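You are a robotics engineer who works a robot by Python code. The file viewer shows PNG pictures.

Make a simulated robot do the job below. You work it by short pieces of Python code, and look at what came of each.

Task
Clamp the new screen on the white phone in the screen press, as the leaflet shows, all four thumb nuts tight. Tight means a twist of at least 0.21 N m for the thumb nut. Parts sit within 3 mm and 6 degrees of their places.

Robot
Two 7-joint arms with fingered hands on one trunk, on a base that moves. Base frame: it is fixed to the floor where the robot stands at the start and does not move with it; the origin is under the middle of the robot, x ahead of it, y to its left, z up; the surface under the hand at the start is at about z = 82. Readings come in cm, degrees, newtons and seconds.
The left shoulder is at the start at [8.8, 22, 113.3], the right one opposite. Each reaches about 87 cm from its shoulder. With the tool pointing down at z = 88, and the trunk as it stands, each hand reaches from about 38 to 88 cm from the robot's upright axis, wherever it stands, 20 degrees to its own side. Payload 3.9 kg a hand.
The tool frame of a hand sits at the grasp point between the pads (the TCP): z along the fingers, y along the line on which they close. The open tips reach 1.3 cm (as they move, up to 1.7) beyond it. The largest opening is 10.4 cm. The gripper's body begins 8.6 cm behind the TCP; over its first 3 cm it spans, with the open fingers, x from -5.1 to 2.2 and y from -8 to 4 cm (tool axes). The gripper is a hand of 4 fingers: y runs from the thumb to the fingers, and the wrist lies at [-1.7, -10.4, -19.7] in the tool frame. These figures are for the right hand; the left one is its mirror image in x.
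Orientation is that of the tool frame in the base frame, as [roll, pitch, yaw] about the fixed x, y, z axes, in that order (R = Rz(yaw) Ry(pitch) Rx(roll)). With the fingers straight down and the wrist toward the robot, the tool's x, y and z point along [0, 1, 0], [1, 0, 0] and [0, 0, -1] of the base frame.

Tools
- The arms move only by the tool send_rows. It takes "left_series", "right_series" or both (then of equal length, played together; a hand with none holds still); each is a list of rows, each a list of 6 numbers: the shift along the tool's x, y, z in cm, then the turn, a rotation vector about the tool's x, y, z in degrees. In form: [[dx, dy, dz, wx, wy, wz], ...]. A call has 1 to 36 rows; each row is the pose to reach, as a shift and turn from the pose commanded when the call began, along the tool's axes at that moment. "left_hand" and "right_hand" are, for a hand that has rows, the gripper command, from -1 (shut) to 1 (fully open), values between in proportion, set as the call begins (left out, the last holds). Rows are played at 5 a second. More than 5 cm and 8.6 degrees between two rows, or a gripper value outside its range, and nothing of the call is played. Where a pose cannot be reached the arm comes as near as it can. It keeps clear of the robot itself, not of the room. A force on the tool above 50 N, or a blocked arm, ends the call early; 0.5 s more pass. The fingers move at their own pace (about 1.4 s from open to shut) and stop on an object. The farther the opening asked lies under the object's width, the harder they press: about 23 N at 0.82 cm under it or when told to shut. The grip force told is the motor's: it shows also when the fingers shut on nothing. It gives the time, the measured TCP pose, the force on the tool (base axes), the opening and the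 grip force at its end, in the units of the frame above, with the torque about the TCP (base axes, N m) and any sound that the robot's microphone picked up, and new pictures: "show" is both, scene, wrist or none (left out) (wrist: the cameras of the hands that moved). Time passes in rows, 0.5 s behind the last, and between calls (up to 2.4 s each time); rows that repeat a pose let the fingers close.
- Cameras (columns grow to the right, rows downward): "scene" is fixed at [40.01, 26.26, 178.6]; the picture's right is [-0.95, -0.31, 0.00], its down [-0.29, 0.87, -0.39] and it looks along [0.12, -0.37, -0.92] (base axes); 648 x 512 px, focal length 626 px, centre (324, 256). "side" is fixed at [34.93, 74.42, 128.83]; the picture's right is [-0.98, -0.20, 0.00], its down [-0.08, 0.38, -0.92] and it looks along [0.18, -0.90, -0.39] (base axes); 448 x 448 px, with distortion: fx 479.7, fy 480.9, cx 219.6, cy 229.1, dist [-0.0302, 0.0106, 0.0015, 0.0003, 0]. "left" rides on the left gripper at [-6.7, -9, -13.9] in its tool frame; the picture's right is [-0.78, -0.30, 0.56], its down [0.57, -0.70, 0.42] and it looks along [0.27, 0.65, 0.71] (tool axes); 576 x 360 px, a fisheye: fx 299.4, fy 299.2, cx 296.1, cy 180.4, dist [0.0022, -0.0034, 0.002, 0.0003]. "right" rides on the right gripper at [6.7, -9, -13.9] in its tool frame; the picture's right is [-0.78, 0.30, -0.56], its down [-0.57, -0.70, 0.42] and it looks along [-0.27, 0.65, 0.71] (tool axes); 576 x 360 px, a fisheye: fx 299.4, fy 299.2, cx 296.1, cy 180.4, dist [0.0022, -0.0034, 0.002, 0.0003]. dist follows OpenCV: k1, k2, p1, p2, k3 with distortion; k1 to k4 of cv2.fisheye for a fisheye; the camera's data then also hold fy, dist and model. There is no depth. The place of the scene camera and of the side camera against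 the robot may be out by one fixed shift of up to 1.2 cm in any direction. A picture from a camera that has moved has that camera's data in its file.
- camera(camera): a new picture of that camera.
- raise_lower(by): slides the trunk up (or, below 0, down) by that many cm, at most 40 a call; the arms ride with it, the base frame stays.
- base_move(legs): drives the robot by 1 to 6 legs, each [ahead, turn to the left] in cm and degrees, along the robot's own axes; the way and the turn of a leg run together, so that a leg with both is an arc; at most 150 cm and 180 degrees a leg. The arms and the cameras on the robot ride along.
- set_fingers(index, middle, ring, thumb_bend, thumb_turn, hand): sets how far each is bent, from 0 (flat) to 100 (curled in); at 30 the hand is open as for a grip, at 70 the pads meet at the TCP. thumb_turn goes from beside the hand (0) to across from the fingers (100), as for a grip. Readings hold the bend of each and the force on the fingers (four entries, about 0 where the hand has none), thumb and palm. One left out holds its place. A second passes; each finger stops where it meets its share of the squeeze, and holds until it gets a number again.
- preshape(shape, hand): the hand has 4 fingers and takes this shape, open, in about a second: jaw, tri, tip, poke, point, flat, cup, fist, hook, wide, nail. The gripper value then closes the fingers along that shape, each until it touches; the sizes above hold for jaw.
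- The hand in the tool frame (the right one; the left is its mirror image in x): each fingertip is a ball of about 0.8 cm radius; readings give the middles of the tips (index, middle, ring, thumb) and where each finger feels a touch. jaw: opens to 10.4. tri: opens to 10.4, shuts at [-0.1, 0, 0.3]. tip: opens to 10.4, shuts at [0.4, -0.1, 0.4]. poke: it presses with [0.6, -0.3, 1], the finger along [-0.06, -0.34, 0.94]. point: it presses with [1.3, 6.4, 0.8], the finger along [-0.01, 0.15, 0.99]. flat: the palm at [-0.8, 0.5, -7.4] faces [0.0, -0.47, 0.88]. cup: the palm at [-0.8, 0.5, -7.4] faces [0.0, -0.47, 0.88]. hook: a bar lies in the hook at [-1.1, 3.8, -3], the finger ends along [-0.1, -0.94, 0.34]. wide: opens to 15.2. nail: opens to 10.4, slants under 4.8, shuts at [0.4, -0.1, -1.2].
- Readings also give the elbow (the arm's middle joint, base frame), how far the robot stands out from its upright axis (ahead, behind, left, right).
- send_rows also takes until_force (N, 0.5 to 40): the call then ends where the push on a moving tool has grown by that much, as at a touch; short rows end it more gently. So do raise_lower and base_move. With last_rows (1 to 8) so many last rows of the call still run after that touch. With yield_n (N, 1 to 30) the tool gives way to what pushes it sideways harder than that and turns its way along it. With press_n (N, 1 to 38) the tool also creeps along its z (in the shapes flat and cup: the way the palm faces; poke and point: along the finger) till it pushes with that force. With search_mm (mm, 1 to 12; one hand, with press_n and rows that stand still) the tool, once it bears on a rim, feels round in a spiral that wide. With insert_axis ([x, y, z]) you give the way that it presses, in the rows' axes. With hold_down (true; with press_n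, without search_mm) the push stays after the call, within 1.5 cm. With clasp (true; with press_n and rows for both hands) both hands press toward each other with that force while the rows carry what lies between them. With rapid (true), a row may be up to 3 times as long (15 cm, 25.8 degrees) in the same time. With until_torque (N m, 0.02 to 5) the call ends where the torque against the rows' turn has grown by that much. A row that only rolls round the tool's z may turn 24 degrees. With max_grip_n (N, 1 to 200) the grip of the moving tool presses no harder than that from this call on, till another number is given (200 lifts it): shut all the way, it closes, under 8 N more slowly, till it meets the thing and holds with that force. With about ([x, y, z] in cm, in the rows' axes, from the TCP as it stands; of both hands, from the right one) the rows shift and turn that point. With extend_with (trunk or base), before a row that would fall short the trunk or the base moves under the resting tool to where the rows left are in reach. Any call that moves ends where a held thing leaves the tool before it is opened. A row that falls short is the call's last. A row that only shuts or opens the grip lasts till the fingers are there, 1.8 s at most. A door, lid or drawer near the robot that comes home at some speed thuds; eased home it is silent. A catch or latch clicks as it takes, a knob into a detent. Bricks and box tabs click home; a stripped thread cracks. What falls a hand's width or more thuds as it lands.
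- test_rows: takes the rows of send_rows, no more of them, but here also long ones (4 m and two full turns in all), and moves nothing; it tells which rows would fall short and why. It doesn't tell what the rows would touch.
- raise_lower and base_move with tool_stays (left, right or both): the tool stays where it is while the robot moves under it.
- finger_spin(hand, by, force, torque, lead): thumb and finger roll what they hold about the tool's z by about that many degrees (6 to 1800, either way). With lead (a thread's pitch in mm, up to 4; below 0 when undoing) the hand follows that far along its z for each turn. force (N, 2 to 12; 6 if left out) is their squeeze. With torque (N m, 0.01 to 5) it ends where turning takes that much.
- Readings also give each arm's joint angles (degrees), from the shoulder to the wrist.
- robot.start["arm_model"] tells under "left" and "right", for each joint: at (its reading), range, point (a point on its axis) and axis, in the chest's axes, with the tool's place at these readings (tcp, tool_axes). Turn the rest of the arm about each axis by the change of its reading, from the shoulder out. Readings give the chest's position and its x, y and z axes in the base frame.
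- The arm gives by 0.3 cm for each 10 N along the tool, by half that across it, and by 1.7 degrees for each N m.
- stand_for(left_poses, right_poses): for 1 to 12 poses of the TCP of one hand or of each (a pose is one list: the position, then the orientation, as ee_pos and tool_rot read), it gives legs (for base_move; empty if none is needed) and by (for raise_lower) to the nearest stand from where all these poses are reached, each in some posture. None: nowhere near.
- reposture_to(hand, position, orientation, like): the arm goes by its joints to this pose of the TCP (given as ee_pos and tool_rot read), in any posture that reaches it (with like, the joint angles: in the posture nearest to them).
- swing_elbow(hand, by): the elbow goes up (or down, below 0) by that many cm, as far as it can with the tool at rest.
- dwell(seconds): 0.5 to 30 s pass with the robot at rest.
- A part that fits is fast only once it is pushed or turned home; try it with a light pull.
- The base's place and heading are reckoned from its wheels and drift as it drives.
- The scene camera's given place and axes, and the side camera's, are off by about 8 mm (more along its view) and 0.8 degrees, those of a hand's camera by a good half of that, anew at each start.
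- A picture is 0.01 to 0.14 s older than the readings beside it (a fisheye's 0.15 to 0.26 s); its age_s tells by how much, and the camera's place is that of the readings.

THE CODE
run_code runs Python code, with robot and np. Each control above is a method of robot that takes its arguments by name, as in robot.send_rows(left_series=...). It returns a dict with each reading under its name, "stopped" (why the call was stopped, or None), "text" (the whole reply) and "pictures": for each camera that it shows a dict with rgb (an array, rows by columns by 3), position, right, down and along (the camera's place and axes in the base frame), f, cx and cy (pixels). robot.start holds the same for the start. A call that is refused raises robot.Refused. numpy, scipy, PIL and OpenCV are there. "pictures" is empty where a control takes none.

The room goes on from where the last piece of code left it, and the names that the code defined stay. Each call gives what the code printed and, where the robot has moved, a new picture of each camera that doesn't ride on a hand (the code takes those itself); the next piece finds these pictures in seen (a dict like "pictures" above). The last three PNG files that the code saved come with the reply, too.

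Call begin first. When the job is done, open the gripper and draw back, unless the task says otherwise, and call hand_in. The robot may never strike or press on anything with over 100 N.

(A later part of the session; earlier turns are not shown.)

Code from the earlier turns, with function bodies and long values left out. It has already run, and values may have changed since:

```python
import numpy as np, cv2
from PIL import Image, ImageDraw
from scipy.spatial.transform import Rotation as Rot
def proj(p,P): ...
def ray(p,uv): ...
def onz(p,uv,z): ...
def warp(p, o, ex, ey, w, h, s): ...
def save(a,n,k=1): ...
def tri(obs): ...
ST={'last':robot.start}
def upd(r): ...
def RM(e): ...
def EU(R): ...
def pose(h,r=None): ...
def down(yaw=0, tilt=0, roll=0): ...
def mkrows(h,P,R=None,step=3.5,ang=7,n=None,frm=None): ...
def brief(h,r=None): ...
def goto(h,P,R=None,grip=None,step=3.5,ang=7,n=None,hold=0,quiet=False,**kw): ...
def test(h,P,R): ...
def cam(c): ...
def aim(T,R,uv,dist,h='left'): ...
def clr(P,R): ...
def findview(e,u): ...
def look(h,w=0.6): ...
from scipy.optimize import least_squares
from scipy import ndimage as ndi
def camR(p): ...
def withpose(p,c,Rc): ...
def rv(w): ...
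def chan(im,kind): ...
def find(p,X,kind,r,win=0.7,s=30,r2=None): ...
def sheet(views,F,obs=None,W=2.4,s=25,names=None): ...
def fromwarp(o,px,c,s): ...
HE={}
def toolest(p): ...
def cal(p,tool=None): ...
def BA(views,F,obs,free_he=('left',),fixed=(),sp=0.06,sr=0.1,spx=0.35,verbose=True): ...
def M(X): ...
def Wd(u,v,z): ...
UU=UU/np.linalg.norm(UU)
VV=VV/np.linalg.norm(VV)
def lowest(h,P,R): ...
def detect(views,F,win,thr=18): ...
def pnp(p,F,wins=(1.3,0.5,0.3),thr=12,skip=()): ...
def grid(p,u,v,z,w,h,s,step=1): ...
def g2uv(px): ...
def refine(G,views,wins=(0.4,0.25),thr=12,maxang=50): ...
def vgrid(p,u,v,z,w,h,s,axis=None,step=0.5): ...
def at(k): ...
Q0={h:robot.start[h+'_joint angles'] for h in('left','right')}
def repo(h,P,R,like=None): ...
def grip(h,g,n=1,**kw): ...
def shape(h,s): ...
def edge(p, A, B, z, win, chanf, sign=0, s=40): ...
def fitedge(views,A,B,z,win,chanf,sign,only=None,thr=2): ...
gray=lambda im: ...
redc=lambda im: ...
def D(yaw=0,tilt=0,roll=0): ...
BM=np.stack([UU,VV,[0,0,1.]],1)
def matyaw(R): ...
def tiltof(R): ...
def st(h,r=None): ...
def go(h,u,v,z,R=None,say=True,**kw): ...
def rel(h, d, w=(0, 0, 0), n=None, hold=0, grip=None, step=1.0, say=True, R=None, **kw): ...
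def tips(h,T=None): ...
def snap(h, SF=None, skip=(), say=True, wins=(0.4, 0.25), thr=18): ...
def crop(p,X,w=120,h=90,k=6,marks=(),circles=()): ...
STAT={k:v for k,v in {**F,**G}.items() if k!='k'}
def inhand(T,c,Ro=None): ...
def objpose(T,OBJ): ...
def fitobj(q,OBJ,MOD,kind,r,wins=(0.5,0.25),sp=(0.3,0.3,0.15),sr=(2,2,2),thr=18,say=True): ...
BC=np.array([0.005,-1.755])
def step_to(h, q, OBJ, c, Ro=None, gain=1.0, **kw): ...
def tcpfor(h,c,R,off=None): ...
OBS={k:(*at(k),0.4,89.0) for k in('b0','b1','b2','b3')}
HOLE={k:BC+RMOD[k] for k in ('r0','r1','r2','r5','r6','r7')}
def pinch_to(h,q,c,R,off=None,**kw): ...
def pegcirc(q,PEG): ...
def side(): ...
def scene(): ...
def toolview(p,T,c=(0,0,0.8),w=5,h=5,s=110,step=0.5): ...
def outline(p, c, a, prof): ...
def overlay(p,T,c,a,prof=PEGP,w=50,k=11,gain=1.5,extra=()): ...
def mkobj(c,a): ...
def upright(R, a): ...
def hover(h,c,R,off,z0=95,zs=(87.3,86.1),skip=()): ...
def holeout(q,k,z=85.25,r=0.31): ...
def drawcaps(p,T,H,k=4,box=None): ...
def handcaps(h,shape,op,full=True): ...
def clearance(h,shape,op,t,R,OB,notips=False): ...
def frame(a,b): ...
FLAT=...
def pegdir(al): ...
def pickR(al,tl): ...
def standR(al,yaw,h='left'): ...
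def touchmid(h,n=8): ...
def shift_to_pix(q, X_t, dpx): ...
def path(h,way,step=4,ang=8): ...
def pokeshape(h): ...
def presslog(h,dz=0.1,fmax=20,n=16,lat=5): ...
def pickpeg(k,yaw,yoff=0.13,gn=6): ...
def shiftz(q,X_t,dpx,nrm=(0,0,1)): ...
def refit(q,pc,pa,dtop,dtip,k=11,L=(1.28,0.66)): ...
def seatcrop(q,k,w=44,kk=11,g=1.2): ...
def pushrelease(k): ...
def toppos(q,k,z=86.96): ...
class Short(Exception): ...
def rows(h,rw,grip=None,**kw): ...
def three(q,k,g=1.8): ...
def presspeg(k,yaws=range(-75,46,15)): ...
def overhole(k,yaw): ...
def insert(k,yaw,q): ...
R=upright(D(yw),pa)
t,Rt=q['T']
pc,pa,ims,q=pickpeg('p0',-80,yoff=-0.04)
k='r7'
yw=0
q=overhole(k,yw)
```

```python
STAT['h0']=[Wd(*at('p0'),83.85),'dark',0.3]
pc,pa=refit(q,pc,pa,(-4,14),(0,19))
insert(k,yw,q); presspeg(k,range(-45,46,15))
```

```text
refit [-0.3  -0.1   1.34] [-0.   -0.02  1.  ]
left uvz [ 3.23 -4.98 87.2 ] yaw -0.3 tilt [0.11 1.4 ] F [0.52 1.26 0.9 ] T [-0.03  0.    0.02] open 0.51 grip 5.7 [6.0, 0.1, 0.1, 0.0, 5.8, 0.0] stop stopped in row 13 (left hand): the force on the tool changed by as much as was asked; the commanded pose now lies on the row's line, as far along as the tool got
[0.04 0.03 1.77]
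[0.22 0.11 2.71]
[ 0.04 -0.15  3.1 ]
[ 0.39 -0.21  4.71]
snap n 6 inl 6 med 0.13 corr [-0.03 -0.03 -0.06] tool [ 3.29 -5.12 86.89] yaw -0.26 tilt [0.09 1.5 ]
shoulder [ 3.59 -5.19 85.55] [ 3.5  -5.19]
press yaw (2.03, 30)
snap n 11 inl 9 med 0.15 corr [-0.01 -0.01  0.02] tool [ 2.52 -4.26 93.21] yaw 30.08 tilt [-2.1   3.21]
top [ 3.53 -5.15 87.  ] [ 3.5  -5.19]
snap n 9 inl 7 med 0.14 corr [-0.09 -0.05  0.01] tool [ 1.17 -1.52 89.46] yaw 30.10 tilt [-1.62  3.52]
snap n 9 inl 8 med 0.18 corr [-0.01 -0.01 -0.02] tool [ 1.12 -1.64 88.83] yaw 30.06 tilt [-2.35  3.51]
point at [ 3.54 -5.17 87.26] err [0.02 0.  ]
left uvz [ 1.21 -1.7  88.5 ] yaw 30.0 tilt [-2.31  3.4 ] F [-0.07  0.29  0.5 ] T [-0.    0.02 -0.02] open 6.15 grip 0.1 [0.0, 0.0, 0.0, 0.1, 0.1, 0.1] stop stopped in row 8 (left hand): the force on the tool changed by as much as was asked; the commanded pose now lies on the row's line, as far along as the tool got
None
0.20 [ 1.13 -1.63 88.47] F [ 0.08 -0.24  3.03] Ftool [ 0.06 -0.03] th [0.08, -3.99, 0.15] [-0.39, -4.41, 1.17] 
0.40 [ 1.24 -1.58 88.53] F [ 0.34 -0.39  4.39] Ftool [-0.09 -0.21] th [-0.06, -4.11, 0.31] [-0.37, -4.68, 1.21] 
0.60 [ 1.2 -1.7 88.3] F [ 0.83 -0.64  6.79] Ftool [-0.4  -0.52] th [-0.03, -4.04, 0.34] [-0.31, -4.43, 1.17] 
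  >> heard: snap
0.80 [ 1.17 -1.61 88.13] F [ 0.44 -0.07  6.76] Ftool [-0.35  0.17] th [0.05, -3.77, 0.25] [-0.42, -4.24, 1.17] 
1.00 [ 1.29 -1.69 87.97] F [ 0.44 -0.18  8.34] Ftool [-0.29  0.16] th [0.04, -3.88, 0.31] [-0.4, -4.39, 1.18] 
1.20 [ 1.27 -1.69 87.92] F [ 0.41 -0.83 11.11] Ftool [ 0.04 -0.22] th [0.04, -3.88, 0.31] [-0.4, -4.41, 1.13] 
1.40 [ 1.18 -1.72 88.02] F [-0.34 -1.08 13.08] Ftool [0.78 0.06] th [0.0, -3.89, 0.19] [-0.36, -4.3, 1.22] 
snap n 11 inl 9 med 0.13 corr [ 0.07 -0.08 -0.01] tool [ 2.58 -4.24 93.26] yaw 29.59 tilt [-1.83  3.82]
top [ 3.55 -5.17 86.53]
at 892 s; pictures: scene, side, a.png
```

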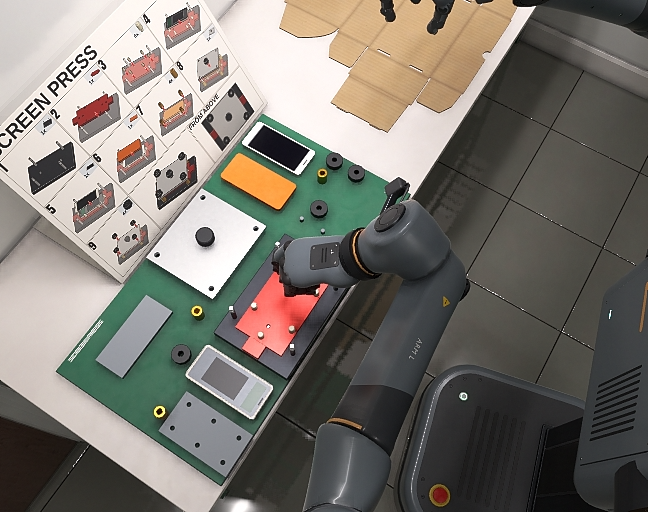

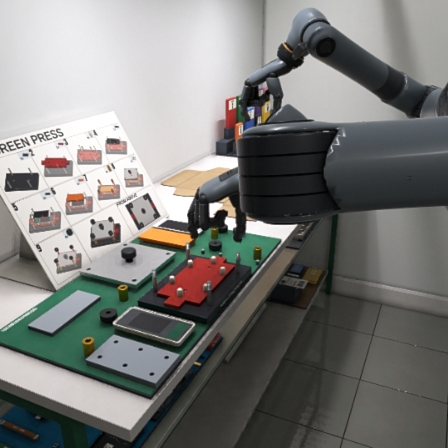

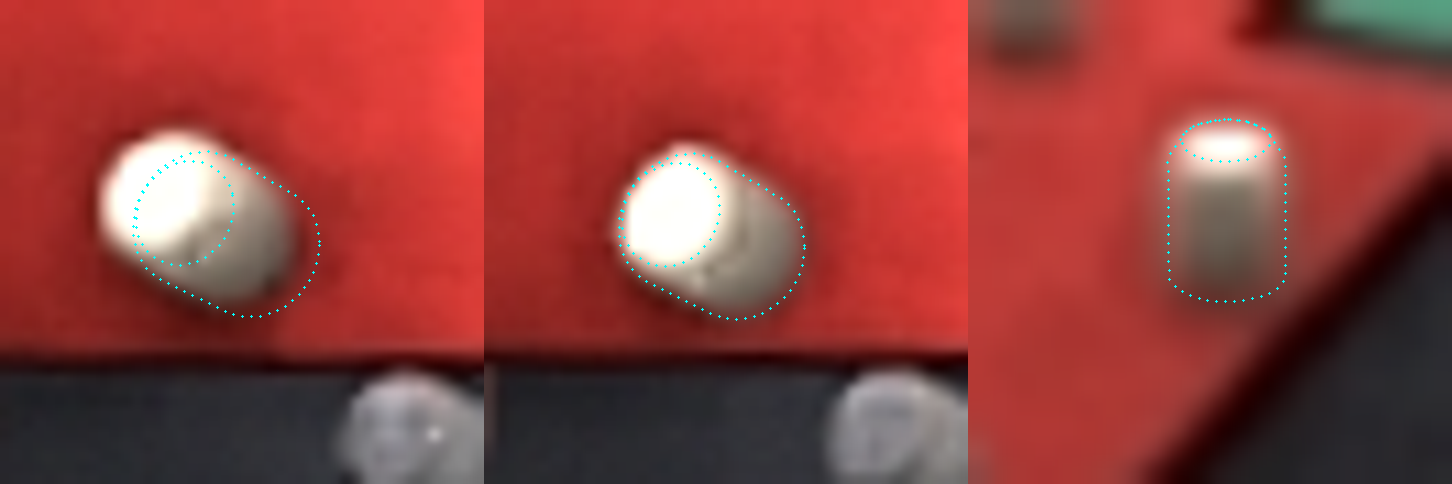

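```python
p=scene(); s_=side()
save(grid(p,0,6,84.4,60,34,20,2),'a.png')
save(s_['rgb'],'b.png',2)
print(OBS); print(FLAT); print(STAT)
```

```text
{'b0': (np.float64(-6.189058691835267), np.float64(3.6610233441672815), 0.4, 89.0), 'b1': (np.float64(6.210282359782235), np.float64(3.647215935972658), 0.4, 89.0), 'b2': (np.float64(-6.218080166512331), np.float64(-7.150020651120393), 0.4, 89.0), 'b3': (np.float64(6.208560733704028), np.float64(-7.1791857510359005), 0.4, 89.0), 's0': (np.float64(-23.825996485721834), np.float64(4.402232118401266), 0.8, 85.35), 's1': (np.float64(-8.651094157986163), np.float64(8.921372721632704), 0.8, 85.35), 's2': (np.float64(22.452728277580768), np.float64(5.5597875149259925), 0.8, 85.35), 's3': (np.float64(16.50239419353936), np.float64(-7.275106899446786), 0.8, 85.35), 'n0': (np.float64(-15.262946730569533), np.float64(7.2398091388989), 1.45, 84.45), 'n1': (np.float64(16.92457640614505), np.float64(2.753096897275491), 1.45, 84.45), 'n2': (np.float64(26.329109083888227), np.float64(5.522666445839609), 1.45, 84.45), 'n3': (np.float64(26.28561992974176), np.float64(1.009736375622818), 1.45, 84.45), 'phone': (-17.65, -11.9, -7.6, 4.8, 84.45), 'knob': (1.9, 14.87, 1.45, 86.8), 'qr1': (np.float64(3.505), np.float64(1.6750000000000003), 0.5, 86.55), 'qr0': (np.float64(-3.495), np.float64(1.6750000000000003), 0.5, 86.55), 'qr5': (np.float64(6.745), np.float64(-1.755), 0.5, 86.55), 'qr2': (np.float64(-6.735), np.float64(-1.755), 0.5, 86.55), 'qr6': (np.float64(-3.495), np.float64(-5.1850000000000005), 0.5, 86.55), 'qr7': (np.float64(3.505), np.float64(-5.1850000000000005), 0.5, 86.55)}
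{'base': (-10, 10, -8.5, 5.0, 84.45), 'red': (-7.6, 7.6, -5.96, 2.45, 85.25), 'tabs': (-9.8, 9.8, -3.25, -0.25, 85.25), 'top': (-5.6, 9.4, 8.33, 21.5, 84.45), 'table': (-31.5, 100, -9, 60, 82.8), 'rack': (-26.1, -19.3, -8.7, 3.1, 83.85), 'riser': (-22.87, -11.2, 12.7, 17.9, 83.65), 'pad': (12.9, 18.6, 8.1, 20.4, 84.45), 'screen': (20.5, 26.2, 9, 21.3, 83.9)}
{'g0': [array([ 56.92, -17.63,  83.76]), 'blue', 0.3], 'g1': [array([ 52.84, -16.65,  83.75]), 'blue', 0.3], 'g2': [array([ 48.76, -15.66,  83.75]), 'blue', 0.3], 't0': [array([ 73.77, -15.63,  84.45]), 'dark', 0.38], 't1': [array([ 63.31, -13.09,  84.4 ]), 'dark', 0.38], 't2': [array([76.71, -3.59, 84.43]), 'dark', 0.38], 't3': [array([66.23, -1.05, 84.4 ]), 'dark', 0.38], 's0': [array([65.88, 19.12, 85.34]), 'dark', 0.36], 's1': [array([66.7 ,  3.31, 85.32]), 'dark', 0.36], 's2': [array([ 56.13, -26.13,  85.33]), 'dark', 0.36], 's3': [array([ 45.05, -17.33,  85.36]), 'dark', 0.36], 'b0': [array([61.01,  2.16, 89.  ]), 'bright', 0.25], 'b1': [array([58.09, -9.89, 88.99]), 'bright', 0.25], 'b2': [array([50.51,  4.72, 89.01]), 'bright', 0.25], 'b3': [array([47.56, -7.35, 88.98]), 'bright', 0.25], 'h1': [array([62.59, 16.68, 83.85]), 'dark', 0.3], 'h2': [array([59.17, 21.63, 83.85]), 'dark', 0.3], 'h3': [array([58.23, 17.74, 83.85]), 'dark', 0.3], 'h4': [array([54.81, 22.69, 83.85]), 'dark', 0.3], 'h5': [array([53.86, 18.81, 83.85]), 'dark', 0.3], 'h0': [array([63.55, 20.56, 83.85]), 'dark', 0.3]}
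at 892 s; pictures: a.png, b.png
```

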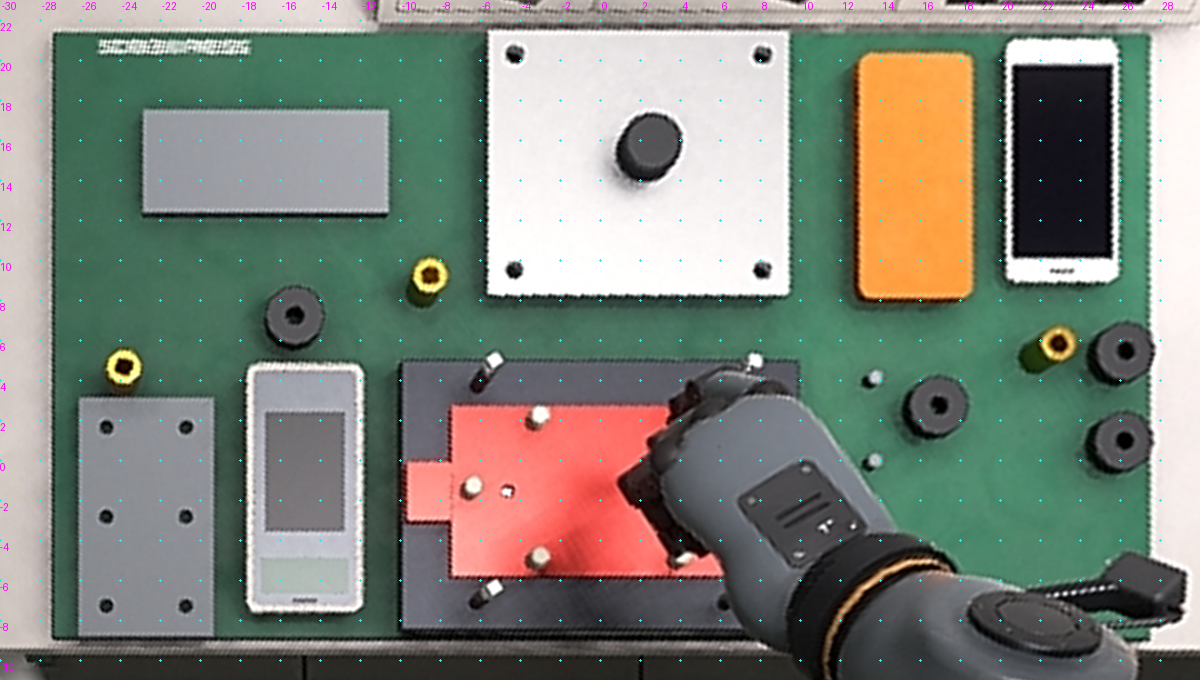

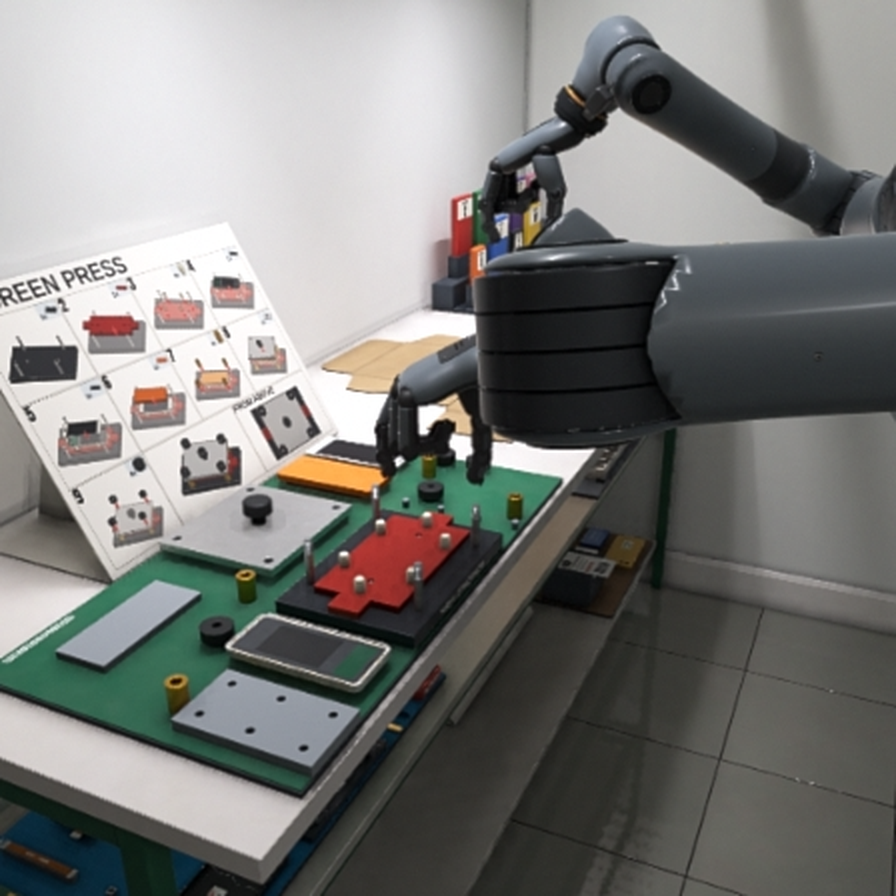

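```python
def camview(h,C,R): return Wd(*C)-R@HE[h][0]
def inview(h,P,R,X):
    q=withpose(Q0PIC[h],P+R@HE[h][0],R@HE[h][1]); return proj(q,X)
Q0PIC={'left':cam('left'),'right':cam('right')}
cor=np.array([Wd(u,v,84.45) for u in(-17.65,-11.9) for v in(-7.6,4.8)])
for C,R in [((-14.8,-7,102),D(-20,-15)),((-14.8,-7,103),D(-20,15)),((-14.8,-4,104),D(-30,20)),((-19,-8,103),D(-50,10)),((-10,-10,103),D(0,10))]:
    P=camview('left',C,R); print(C,M(P),inview('left',P,R,cor).round().tolist(),clearance('left','tip',6.5,P,R,{**OBS,**FLAT}),test('left',P,R)[:60])
```

```text
(-14.8, -7, 102) [-16.6    7.66  90.23] [[481.0, 439.0], [354.0, 302.0], [560.0, 352.0], [411.0, 241.0]] (3.58, 'phone', [0.0, -4.1, 0.3]) every row is in reach
left fingertips at the last pose, as n
(-14.8, -7, 103) [-19.22   0.47  86.23] [[417.0, 294.0], [280.0, 180.0], [475.0, 217.0], [326.0, 117.0]] (-0.46, 'phone', [-1.0, 4.0, 0.4]) every row is in reach
left fingertips at the last pose, as n
(-14.8, -4, 104) [-18.6    2.84  86.81] [[452.0, 293.0], [294.0, 207.0], [493.0, 211.0], [329.0, 136.0]] (-0.04, 'n0', [-1.0, 4.0, 0.4]) every row is in reach
left fingertips at the last pose, as n
(-19, -8, 103) [-17.99   1.61  86.77] [[450.0, 250.0], [276.0, 226.0], [458.0, 158.0], [292.0, 154.0]] (0.42, 'phone', [-1.0, 4.0, 0.4]) every row is in reach
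left fingertips at the last pose, as n
(-10, -10, 103) [-16.71  -3.05  86.77] [[330.0, 302.0], [264.0, 161.0], [406.0, 257.0], [319.0, 119.0]] (0.42, 'phone', [-1.0, 4.0, 0.4]) every row is in reach
left fingertips at the last pose, as n
at 892 s; pictures: scene, side
```

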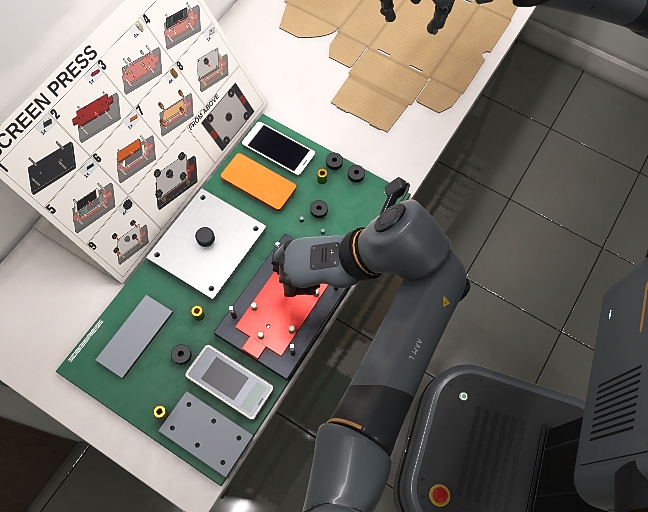

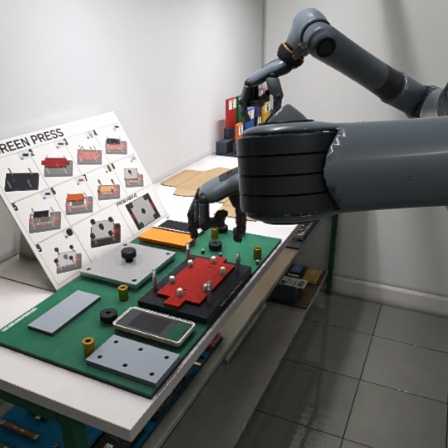

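```python
PV=[]
for C,R in [((-7,-7,109.5),D(10,12)),((-14.8,-3,109),D(-20,20)),((-22,-6,108),D(-50,10))]:
    P=camview('left',C,R); c=clearance('left','tip',6.5,P,R,{**OBS,**FLAT}); t=test('left',P,R)
    print(C,M(P),c,t[:30])
    if c[0]>2 and 'every row' in t:
        goto('left',P,R,quiet=True); PV.append(snap('left'))
save(np.hstack([grid(q,-14.77,-1.4,84.4,8,14.5,55,1) for q in PV]),'a.png')
```

```text
(-7, -7, 109.5) [-14.71  -1.88  93.04] (6.55, 'phone', [-1.0, 4.0, 0.4]) every row is in reach
left fin
snap n 8 inl 8 med 0.08 corr [-0.08 -0.02  0.04] tool [-14.56  -2.13  92.99] yaw 10.30 tilt [  2.26 -12.  ]
(-14.8, -3, 109) [-19.73   3.08  91.81] (4.92, 'n0', [-1.0, 4.0, 0.4]) every row is in reach
left fin
snap n 9 inl 9 med 0.16 corr [-0.01 -0.03 -0.01] tool [-19.79   3.05  91.88] yaw -20.43 tilt [ -6.81 -18.36]
(-22, -6, 108) [-20.99   3.61  91.77] (5.44, 'phone', [-1.0, 4.0, 0.4]) every row is in reach
left fin
snap n 12 inl 12 med 0.09 corr [-0.02  0.05 -0.01] tool [-20.99   3.54  91.76] yaw -49.70 tilt [-7.77 -6.45]
at 897 s; pictures: scene, side, a.png
```

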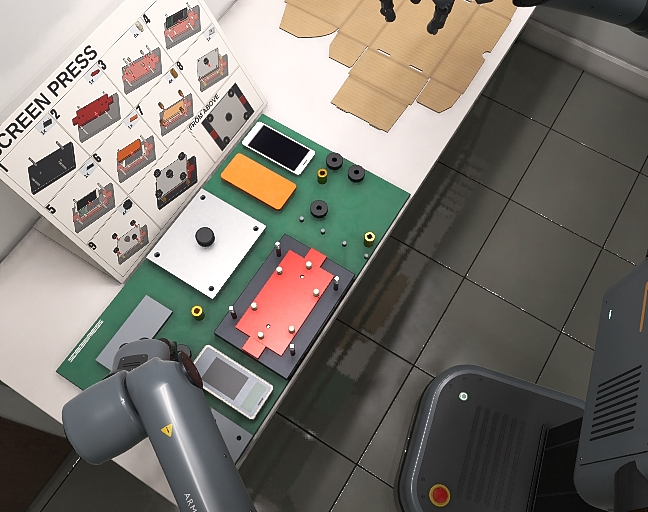

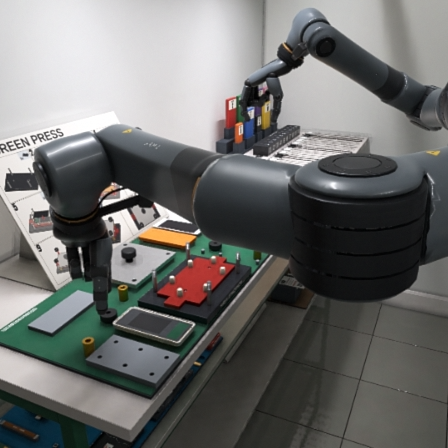

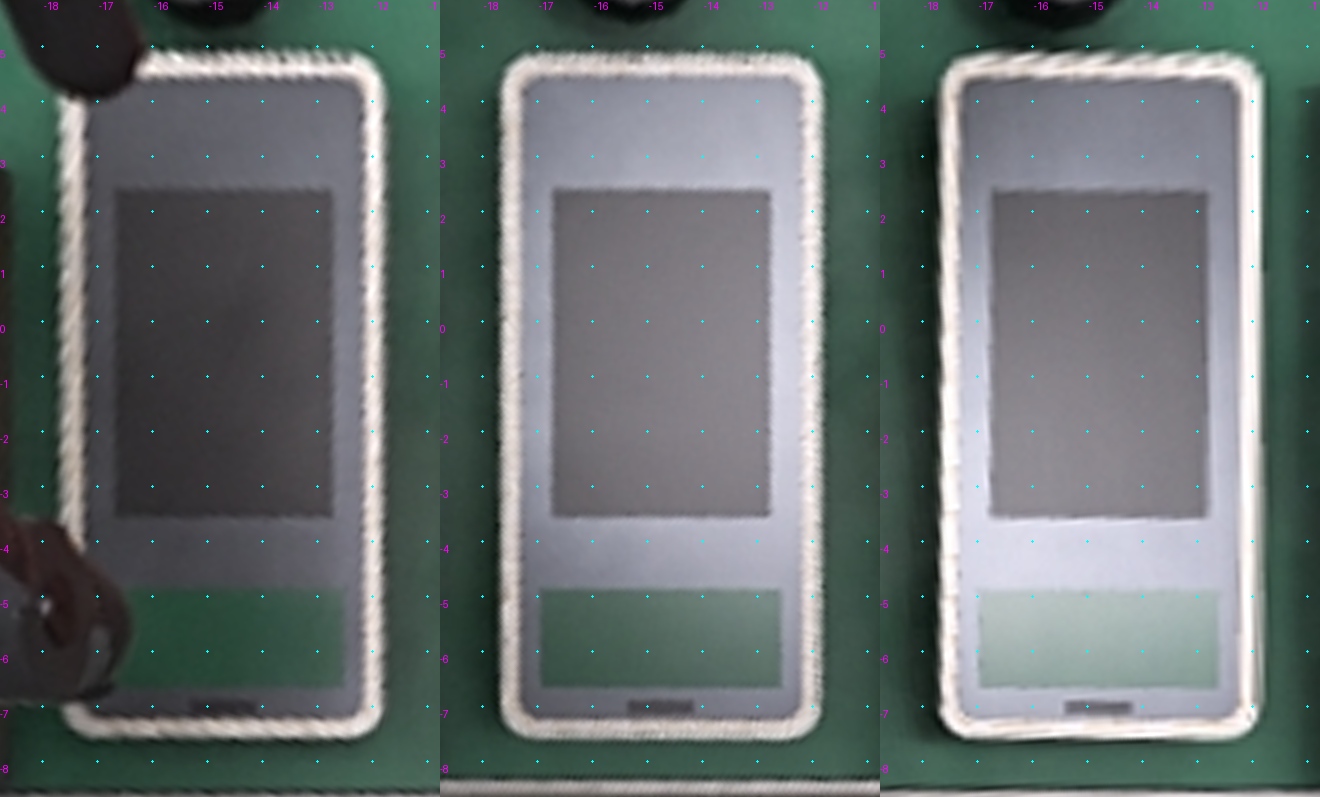

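```python
src='''
def rect(x0,x1,y0,y1,z,sign,ch='gray',inset=0.25,zb=None,tag=''):
    # segments run so that the outward normal is given; sign>0: brighter inside
    S=[]
    for A,B,n in [((x0+inset,y0),(x1-inset,y0),(0,-1)),((x0+inset,y1),(x1-inset,y1),(0,1)),((x0,y0+inset),(x0,y1-inset),(-1,0)),((x1,y0+inset),(x1,y1-inset),(1,0))]:
        S.append(dict(A=np.array([*A,z],float),B=np.array([*B,z],float),n=np.array([*n,0.]),sign=sign,ch=ch,zb=zb,tag=tag))
    return S
CH={'gray':lambda im:im.astype(np.float32).mean(-1),'blue':lambda im:im[...,2].astype(np.float32),'red':lambda im:im[...,0].astype(np.float32),'green':lambda im:im[...,1].astype(np.float32),
    'rg':lambda im:im[...,0].astype(np.float32)-im[...,1],'gb':lambda im:im[...,1].astype(np.float32)-im[...,2]}
def segpts(q,S,c,Ro,ds=0.35):
    # c, Ro: the thing's pose in the base frame
    out=[]; cl=Ro.T@(np.asarray(q['position'])-c)
    for i,s in enumerate(S):
        A,B=s['A'].copy(),s['B'].copy()
        if s['zb'] is not None and (cl-A)@s['n']>0: A[2]=B[2]=s['zb']
        L=np.linalg.norm(B-A); t=np.linspace(0,1,max(2,int(s.get('N',L/ds))))[:,None]; out.append((i,A+(B-A)*t,(B-A)/L))
    return out
def measure(q,S,c,Ro,win=3.0,thr=5,mask=None):
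    ob=[]; ims={}
    for i,P,d in segpts(q,S,c,Ro):
        s=S[i]
        if s['ch'] not in ims: ims[s['ch']]=CH[s['ch']](q['rgb'])
        im=ims[s['ch']]; X=c+P@Ro.T; uv=proj(q,X); tn=proj(q,X+0.05*Ro@d)-uv; tn/=np.linalg.norm(tn,axis=1,keepdims=True)
        nn=np.stack([-tn[:,1],tn[:,0]],1); nn*=np.sign(np.sum(nn*(proj(q,X+0.05*Ro@s['n'])-uv),1))[:,None]
        ts=np.arange(-win-1,win+1.01,0.25)
        for j in range(len(P)):
            if not(5<uv[j,0]<im.shape[1]-6 and 5<uv[j,1]<im.shape[0]-6): continue
            if mask is not None and mask[int(uv[j,1]),int(uv[j,0])]: continue
            pr=np.mean([ndi.map_coordinates(im,(uv[j]+a*tn[j]+ts[:,None]*nn[j]).T[::-1],order=1) for a in(-1.5,-0.75,0,0.75,1.5)],0)
            g=-ndi.gaussian_filter1d(pr,2,order=1,mode='nearest')*4; g=np.abs(g) if s['sign']==0 else g*s['sign']
            k=4+g[4:-4].argmax()
            if g[k]<thr or k in(4,len(g)-5): continue
            dk=0.5*(g[k-1]-g[k+1])/(g[k-1]-2*g[k]+g[k+1]-1e-9)
            ob.append((i,P[j],uv[j]+nn[j]*(ts[k]+0.25*dk),nn[j],g[k]))
    return ob
def Rz(a): return rv([0,0,a])
def fitmodel(views,S,c,Ro,sp=(0.3,0.3,0.1),sr=(1,1,2),wins=(4,2.2,1.5),thr=5,say=True,masks=None):
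    # c, Ro in the base frame; priors along the mat's axes
    x=np.zeros(6); f=lambda x:(c+BM@x[:3],rv(BM@x[3:])@Ro)
    for w in wins:
        obs=[measure(q,S,*f(x),w,thr,None if masks is None else masks[i]) for i,q in enumerate(views)]
        A=[(q,np.array([o[1] for o in ob]),np.array([o[2] for o in ob]),np.array([o[3] for o in ob])) for q,ob in zip(views,obs) if ob]
        def err(x):
            cc,RR=f(x); return [np.sum((U-proj(q,cc+P@RR.T))*N,1) for q,P,U,N in A]
        def res(x):
            e=np.concatenate(err(x))/0.4; return np.r_[np.sign(e)*np.sqrt(np.log1p(e**2))*0.5,x[:3]/sp,x[3:]/sr]
        s=least_squares(res,x); x=s.x
    cc,RR=f(x); E=err(x); sd=np.sqrt(np.diag(np.linalg.inv(s.jac.T@s.jac)))
    if say:
        print('fit c',M(cc),'rot',Rot.from_matrix(BM.T@RR).as_euler('xyz',degrees=True),'sd',sd,'n',[len(e) for e in E],'med',[round(float(np.median(np.abs(e))),2) for e in E])
    ST['fit']=(obs,E)
    if say>1:
        for ob,e in zip([o for o in obs if o],E):
            I=np.array([o[0] for o in ob]); print('   ',' '.join('%s%d:%.2f(%d)'%(S[i]['tag'],i,np.median(e[I==i]),np.sum(I==i)) for i in np.unique(I)))
    return cc,RR
def drawmodel(q,S,c,Ro,k=4,pad=15,extra=(),gain=1.0):
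    pts=np.vstack([proj(q,c+P@Ro.T) for i,P,d in segpts(q,S,c,Ro)]); x0,y0=np.maximum(pts.min(0)-pad,0).astype(int); x1,y1=np.minimum(pts.max(0)+pad,q['rgb'].shape[1::-1]).astype(int)
    im=Image.fromarray(np.clip(q['rgb']*float(gain),0,255).astype(np.uint8)).crop((x0,y0,x1,y1)).resize(((x1-x0)*k,(y1-y0)*k),Image.BICUBIC); d=ImageDraw.Draw(im)
    for x,y in (pts-[x0,y0]+0.5)*k: d.ellipse([x-1,y-1,x+1,y+1],fill=(0,255,255))
    for C,r in extra:
        a=np.linspace(0,2*np.pi,17); P=np.asarray(C)+r*(np.cos(a)[:,None]*UU+np.sin(a)[:,None]*VV)
        for x,y in (proj(q,P)-[x0,y0]+0.5)*k: d.ellipse([x-1,y-1,x+1,y+1],fill=(255,0,255))
    return np.array(im)
def hcat(L):
    H=max(a.shape[0] for a in L); return np.hstack([np.pad(a,((0,H-a.shape[0]),(0,4),(0,0))) for a in L])
'''
open('lib8.py','w').write(src); exec(src)
# phone frame: x across, y along (board at -y), z=0 at the rim's top
PH=rect(-2.875,2.875,-6.2,6.2,0,1,'gray',0.7,zb=-0.7,tag='o')+rect(-1.98,1.98,-2.16,3.81,-0.12,-1,'gray',0.25,tag='b')+rect(-2.18,2.18,-5.25,-3.46,-0.12,-1,'red',0.25,tag='g')+rect(-2.5,2.5,-5.82,5.82,0,-1,'red',0.6,tag='i')
pc,pR=fitmodel(PV,PH,Wd(-14.77,-1.39,84.45),BM.copy(),say=2)
save(hcat([drawmodel(q,PH,pc,pR,3) for q in PV]),'a.png')
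```

```text
fit c [-14.75  -1.39  84.49] rot [ 0.23 -0.    0.02] sd [0.01 0.01 0.02 0.26 0.5  0.1 ] n [197, 240, 209] med [0.24, 0.32, 0.26]
    o0:-0.56(12) o1:0.29(9) o2:-0.02(23) o3:-0.88(31) b4:-0.03(9) b5:0.07(9) b6:-0.32(15) b7:0.51(15) g8:0.06(11) g9:0.06(11) g10:0.80(3) g11:0.43(3) i12:0.19(10) i13:-0.03(9) i14:-0.17(22) i15:1.39(5)
    o0:-0.27(12) o1:0.35(12) o2:0.35(31) o3:0.34(31) b4:0.05(9) b5:0.04(9) b6:0.10(15) b7:0.08(15) g8:0.23(11) g9:-0.05(11) g10:0.33(3) g11:0.07(3) i12:0.18(10) i13:0.41(10) i14:0.97(29) i15:0.88(29)
    o0:-0.35(12) o1:0.14(11) o2:-0.84(31) o3:-0.12(28) b4:0.25(9) b5:-0.21(9) b6:0.57(15) b7:-0.22(15) g8:0.18(11) g9:-0.16(11) g10:0.61(3) g11:-0.34(3) i12:0.24(10) i13:-0.13(10) i14:1.29(2) i15:-0.03(29)
at 897 s; pictures: a.png
```

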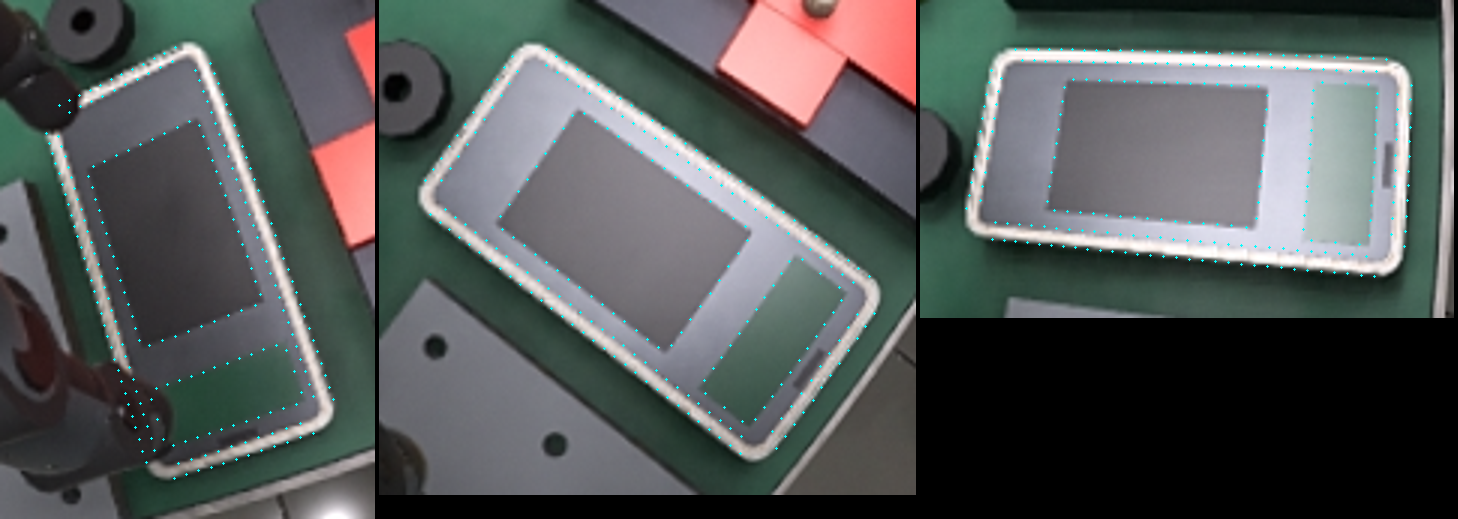

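```python
def phmodel(d):
    return rect(-d[0],d[0],-d[1],d[1],0,1,'gray',0.7,tag='o')+rect(-d[2],d[2],d[3],d[4],d[5],-1,'gray',0.25,tag='b')+rect(-d[6],d[6],d[7],d[8],d[5],-1,'red',0.25,tag='g')
def fitdims(views,mod,d0,c,Ro,sd=0.2,wins=(2.5,1.5,1.5),thr=5):
    d0=np.array(d0,float); x=np.zeros(6+len(d0)); f=lambda x:(c+BM@x[:3],rv(BM@x[3:6])@Ro)
    for w in wins:
        S=mod(d0+x[6:]); obs=[measure(q,S,*f(x),w,thr) for q in views]
        A=[]
        for q,ob in zip(views,obs):
            if not ob: continue
            I=np.array([o[0] for o in ob]); P=np.array([o[1] for o in ob]); a=np.array([S[i]['A'] for i in I]); b=np.array([S[i]['B'] for i in I])
            t=np.sum((P-a)*(b-a),1)/np.sum((b-a)**2,1); A.append((q,I,t[:,None],np.array([o[2] for o in ob]),np.array([o[3] for o in ob])))
        def err(x):
            S=mod(d0+x[6:]); cc,RR=f(x); a=np.array([s['A'] for s in S]); b=np.array([s['B'] for s in S])
            return [np.sum((U-proj(q,cc+(a[I]*(1-t)+b[I]*t)@RR.T))*N,1) for q,I,t,U,N in A]
        def res(x):
            e=np.concatenate(err(x))/0.4; return np.r_[np.sign(e)*np.sqrt(np.log1p(e**2))*0.5,x[:3]/0.3,x[3:5]/0.2,x[5]/2,x[6:]/sd]
        x=least_squares(res,x).x
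    cc,RR=f(x); print('c',M(cc),'rot',Rot.from_matrix(BM.T@RR).as_euler('xyz',degrees=True),'dims',np.round(d0+x[6:],3))
    for (q,I,t,U,N),e in zip(A,err(x)): print('   ',' '.join('%s%d:%.2f(%d)'%(S[i]['tag'],i,np.median(e[I==i]),np.sum(I==i)) for i in np.unique(I)))
    return cc,RR,d0+x[6:]
pc,pR,pd=fitdims(PV,phmodel,[2.875,6.2,1.98,-2.16,3.81,-0.2,2.18,-5.25,-3.46],Wd(-14.77,-1.39,84.45),BM.copy())
PH=phmodel(pd)
for y in(90,0):
    for tl in (0,):
        P=Wd(-14.76,-1.4,84.8) if y==90 else Wd(*BC,86.4); R=D(y,tl)
        print(y,[clearance('right','tri',op,P,R,{**{k:OBS[k] for k in OBS if k!='phone'},**FLAT},nt) for op in(5.75,7.0) for nt in(True,False)])
```

```text
c [-14.75  -1.34  84.4 ] rot [-0.07  0.02 -0.05] dims [ 2.91  6.22  2.   -2.21  3.79 -0.14  2.2  -5.32 -3.51]
    o0:-0.22(12) o1:0.14(8) o2:0.04(23) o3:0.03(31) b4:-0.16(9) b5:0.19(9) b6:-0.05(15) b7:0.00(15) g8:-0.16(11) g9:0.18(11) g10:0.87(3) g11:0.02(3)
    o0:0.19(12) o1:-0.01(12) o2:-0.04(31) o3:0.01(31) b4:0.06(9) b5:-0.03(9) b6:-0.04(15) b7:-0.04(15) g8:0.12(11) g9:-0.08(11) g10:0.09(3) g11:-0.03(3)
    o0:-0.04(12) o1:-0.04(12) o2:0.03(31) o3:-0.12(30) b4:0.12(9) b5:-0.05(9) b6:0.08(15) b7:0.03(15) g8:-0.01(11) g9:-0.06(11) g10:0.07(3) g11:-0.15(3)
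90 [(0.3, 'tabs', [-0.0, -3.8, -0.6]), (0.15, 'rack', [-1.1, 3.9, 0.2]), (-0.25, 'tabs', [-0.0, -4.4, -0.6]), (-0.47, 'base', [-0.0, -4.4, 0.3])]
0 [(0.84, 'red', [-1.1, 4.6, -0.5]), (-0.1, 'red', [-1.1, 3.7, 0.4]), (0.96, 'red', [-0.0, -4.4, -0.6]), (-0.09, 'red', [-1.1, 4.3, 0.4])]
at 897 s; pictures: none, as the robot has not moved
```

```python
rel('left',(0,0,8),step=3)
repo('left',[56,36,108],down(0),Q0['left'])
shape('right','tri'); grip('right',0.2,3,max_grip_n=14)
repo('right',[58,-24,104],down(30),[59,67,-17,117,70,-104,80])
print(test('right',Wd(-14.75,-1.35,95),D(90)))
print(ST['last']['right_fingertips'],ST['last']['right_opening'])
```

```text
left uvz [-21.19   3.46  99.76] yaw -49.6 tilt [-7.73 -6.57] F [ 0.44  0.72 -0.2 ] T [-0.03 -0.06  0.03] open 6.59 grip 0.0 [0.1, 0.0, 0.1, 0.0, 0.0, 0.0] stop None
left pos [ 55.91  36.03 107.93] rot [179.7   0.2  90.1] F [-0.1 -0.2  0.5] T [-0.01 -0.01  0.  ] open 6.59 grip 0.1 ff [0.0, 0.0, 0.0, 0.0, 0.0, 0.0] stop None
[25.5, 85.7, -5.2, 118.2, 74.9, -77.9, 36.9] [14.97, 50.33, 114.2]
right pos [ 58.   -24.17 104.11] rot [-180.     0.1  120. ] F [ 0.6 -0.9  0.7] T [-0.02 -0.01 -0.01] open 6.19 grip 0.2 ff [0.0, 0.0, 0.1, 0.0, 0.1, 0.0] stop None
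[39.6, 71.4, -20.1, 116.9, 77.5, -75.6, 16.4] [21.88, -47.75, 110.31]
every row is in reach
right fingertips at the last pose, as now bent (base frame): [[58.1, 15.9, 94.5], [60.1, 15.4, 94.5], [60.9, 10.4, 100.3], [57.2, 7.9, 94.6]]
[[0.98, 3.84, 0.38], [-1.11, 3.94, 0.4], [-3.01, -0.74, -5.38], [0.03, -4.03, 0.29]] 6.19
at 905 s; pictures: scene, side
```

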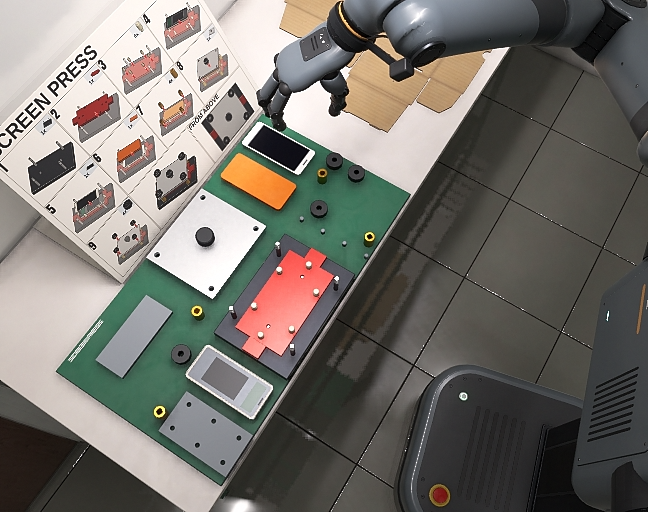

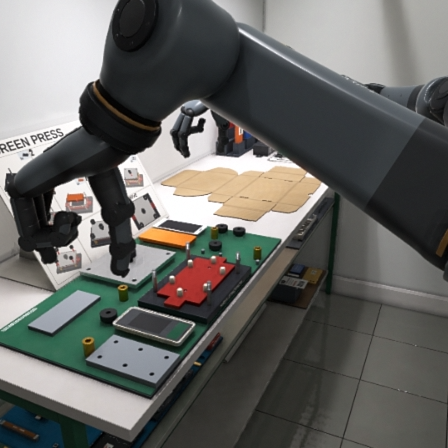

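```python
OB2={k:OBS[k] for k in OBS if k!='phone'}
print(clearance('right','tri',6.0,Wd(-14.8,-1.35,84.55),D(90),OB2))
go('right',-14.8,-1.35,95,D(90),grip=0.16)
print(ST['last']['right_fingertips'],ST['last']['right_opening'],ST['last']['right_joint angles'])
go('right',-14.8,-1.35,88,D(90),step=2)
q=snap('right'); print(q['used']); print(tips('right',q['T']))
c2,R2=fitmodel([q],PH,pc,pR,say=2)
save(q['rgb'],'a.png',2); save(drawmodel(q,PH,pc,pR,4),'b.png')
```

```text
(2.6, 'qr2', [-0.0, -4.0, -1.6])
right uvz [-14.94  -1.34  94.85] yaw 89.9 tilt [-0.  -0.1] F [ 0.17 -0.27 -0.3 ] T [ 0.05  0.04 -0.01] open 6.04 grip 0.1 [0.0, 0.1, 0.0, 0.1, 0.0, 0.0] stop None
[[1.0, 3.77, 0.43], [-1.12, 3.82, 0.45], [-3.01, -0.74, -5.38], [-0.03, -3.89, 0.39]] 6.04 [66.1, 23.4, -50.2, 87.4, 73.7, -70.0, -9.6]
right uvz [-14.76  -1.32  88.1 ] yaw 89.9 tilt [ 0.1 -0.2] F [0.49 0.12 0.8 ] T [ 0.02 -0.01 -0.02] open 6.04 grip 0.1 [0.0, 0.0, 0.0, 0.0, 0.0, 0.0] stop None
snap n 5 inl 4 med 0.15 corr [-0.07  0.    0.03] tool [-14.72  -1.42  88.17] yaw 89.91 tilt [ 0.12 -0.22]
{'b2': np.float64(3.7), 'h2': np.float64(0.1), 'h3': np.float64(0.2), 'h4': np.float64(0.2), 'h5': np.float64(0.1)}
[[-18.49  -2.41  87.73]
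 [-18.54  -0.29  87.7 ]
 [-13.98   1.61  93.54]
 [-10.83  -1.4   87.78]]
fit c [-14.7   -1.33  84.49] rot [-0.26  0.84  0.06] sd [0.03 0.01 0.07 0.64 0.6  0.34] n [81] med [0.13]
    o0:0.17(12) o2:0.06(27) o3:0.08(17) b4:-0.23(5) b5:-1.08(1) b6:-0.27(2) g8:-0.16(11) g9:-0.27(2) g10:-0.47(2) g11:-0.41(2)
at 910 s; pictures: scene, side, a.png, b.png
```

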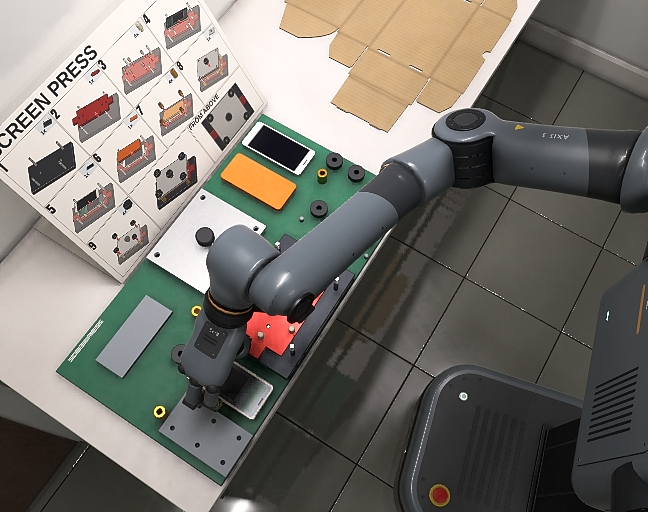

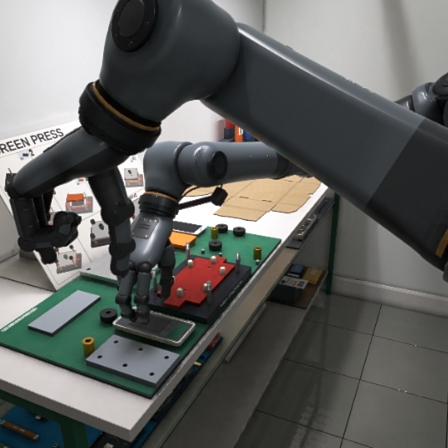

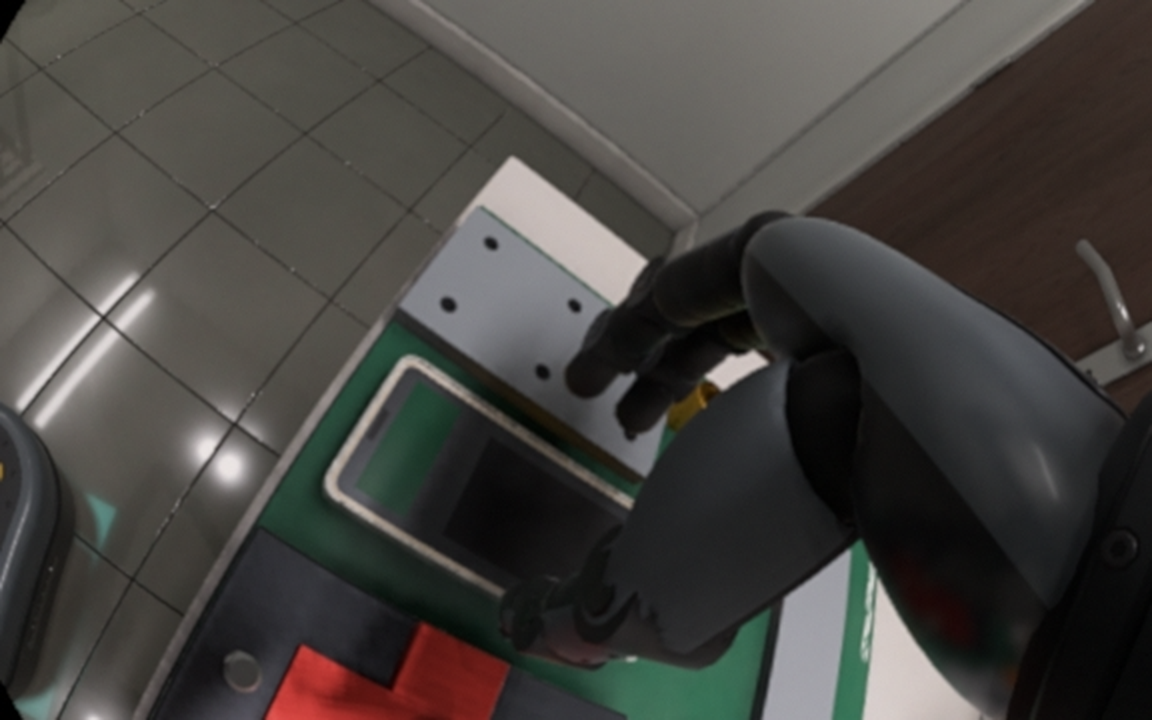

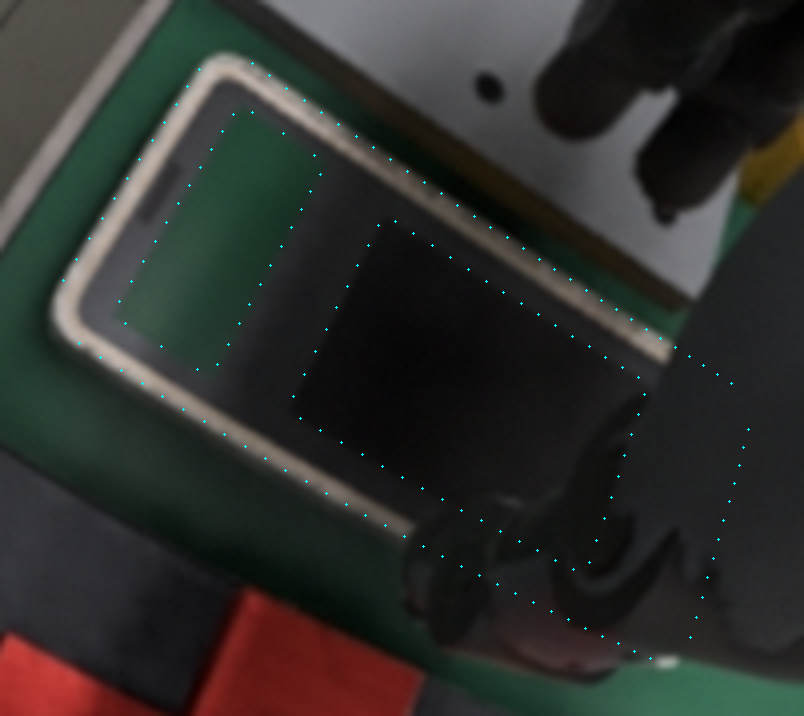

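```python
def tool_to(h,q,c,R,**kw):
    # move so that the true tool (as seen in q) reaches c (mat) and R
    t,Rt=q['T']; d=np.asarray(c,float)-M(t); w=BM.T@Rot.from_matrix(R@Rt.T).as_rotvec(degrees=True)
    return rel(h,d,w,R=Rt,**kw)
tool_to('right',q,(-14.8,-1.35,86.1),D(90),step=0.7)
q=snap('right'); print(tips('right',q['T']))
c2,R2=fitmodel([q],PH,pc,pR,sp=(0.3,0.3,0.03),sr=(0.2,0.2,1),say=2)
save(drawmodel(q,PH,pc,pR,4,pad=30,gain=1.8),'b.png')
```

```text
right uvz [-14.9   -1.31  86.05] yaw 90.4 tilt [-0.1  0.3] F [ 0.24 -0.15  0.2 ] T [ 0.03 -0.   -0.01] open 6.04 grip 0.0 [0.0, 0.1, 0.0, 0.0, 0.0, 0.1] stop None
snap n 5 inl 4 med 0.24 corr [ 0.01 -0.02  0.02] tool [-14.84  -1.38  86.08] yaw 90.45 tilt [-0.21  0.24]
[[-18.6   -2.41  85.66]
 [-18.67  -0.29  85.65]
 [-14.1    1.61  91.47]
 [-10.95  -1.32  85.68]]
fit c [-14.74  -1.3   84.43] rot [-0.11  0.17  0.24] sd [0.02 0.01 0.03 0.19 0.19 0.24] n [77] med [0.3]
    o0:0.44(12) o2:0.37(24) o3:0.29(16) b4:-0.32(5) b7:0.34(2) g8:-0.22(11) g9:-0.08(3) g10:-0.06(2) g11:0.08(2)
at 911 s; pictures: scene, side, b.png
```

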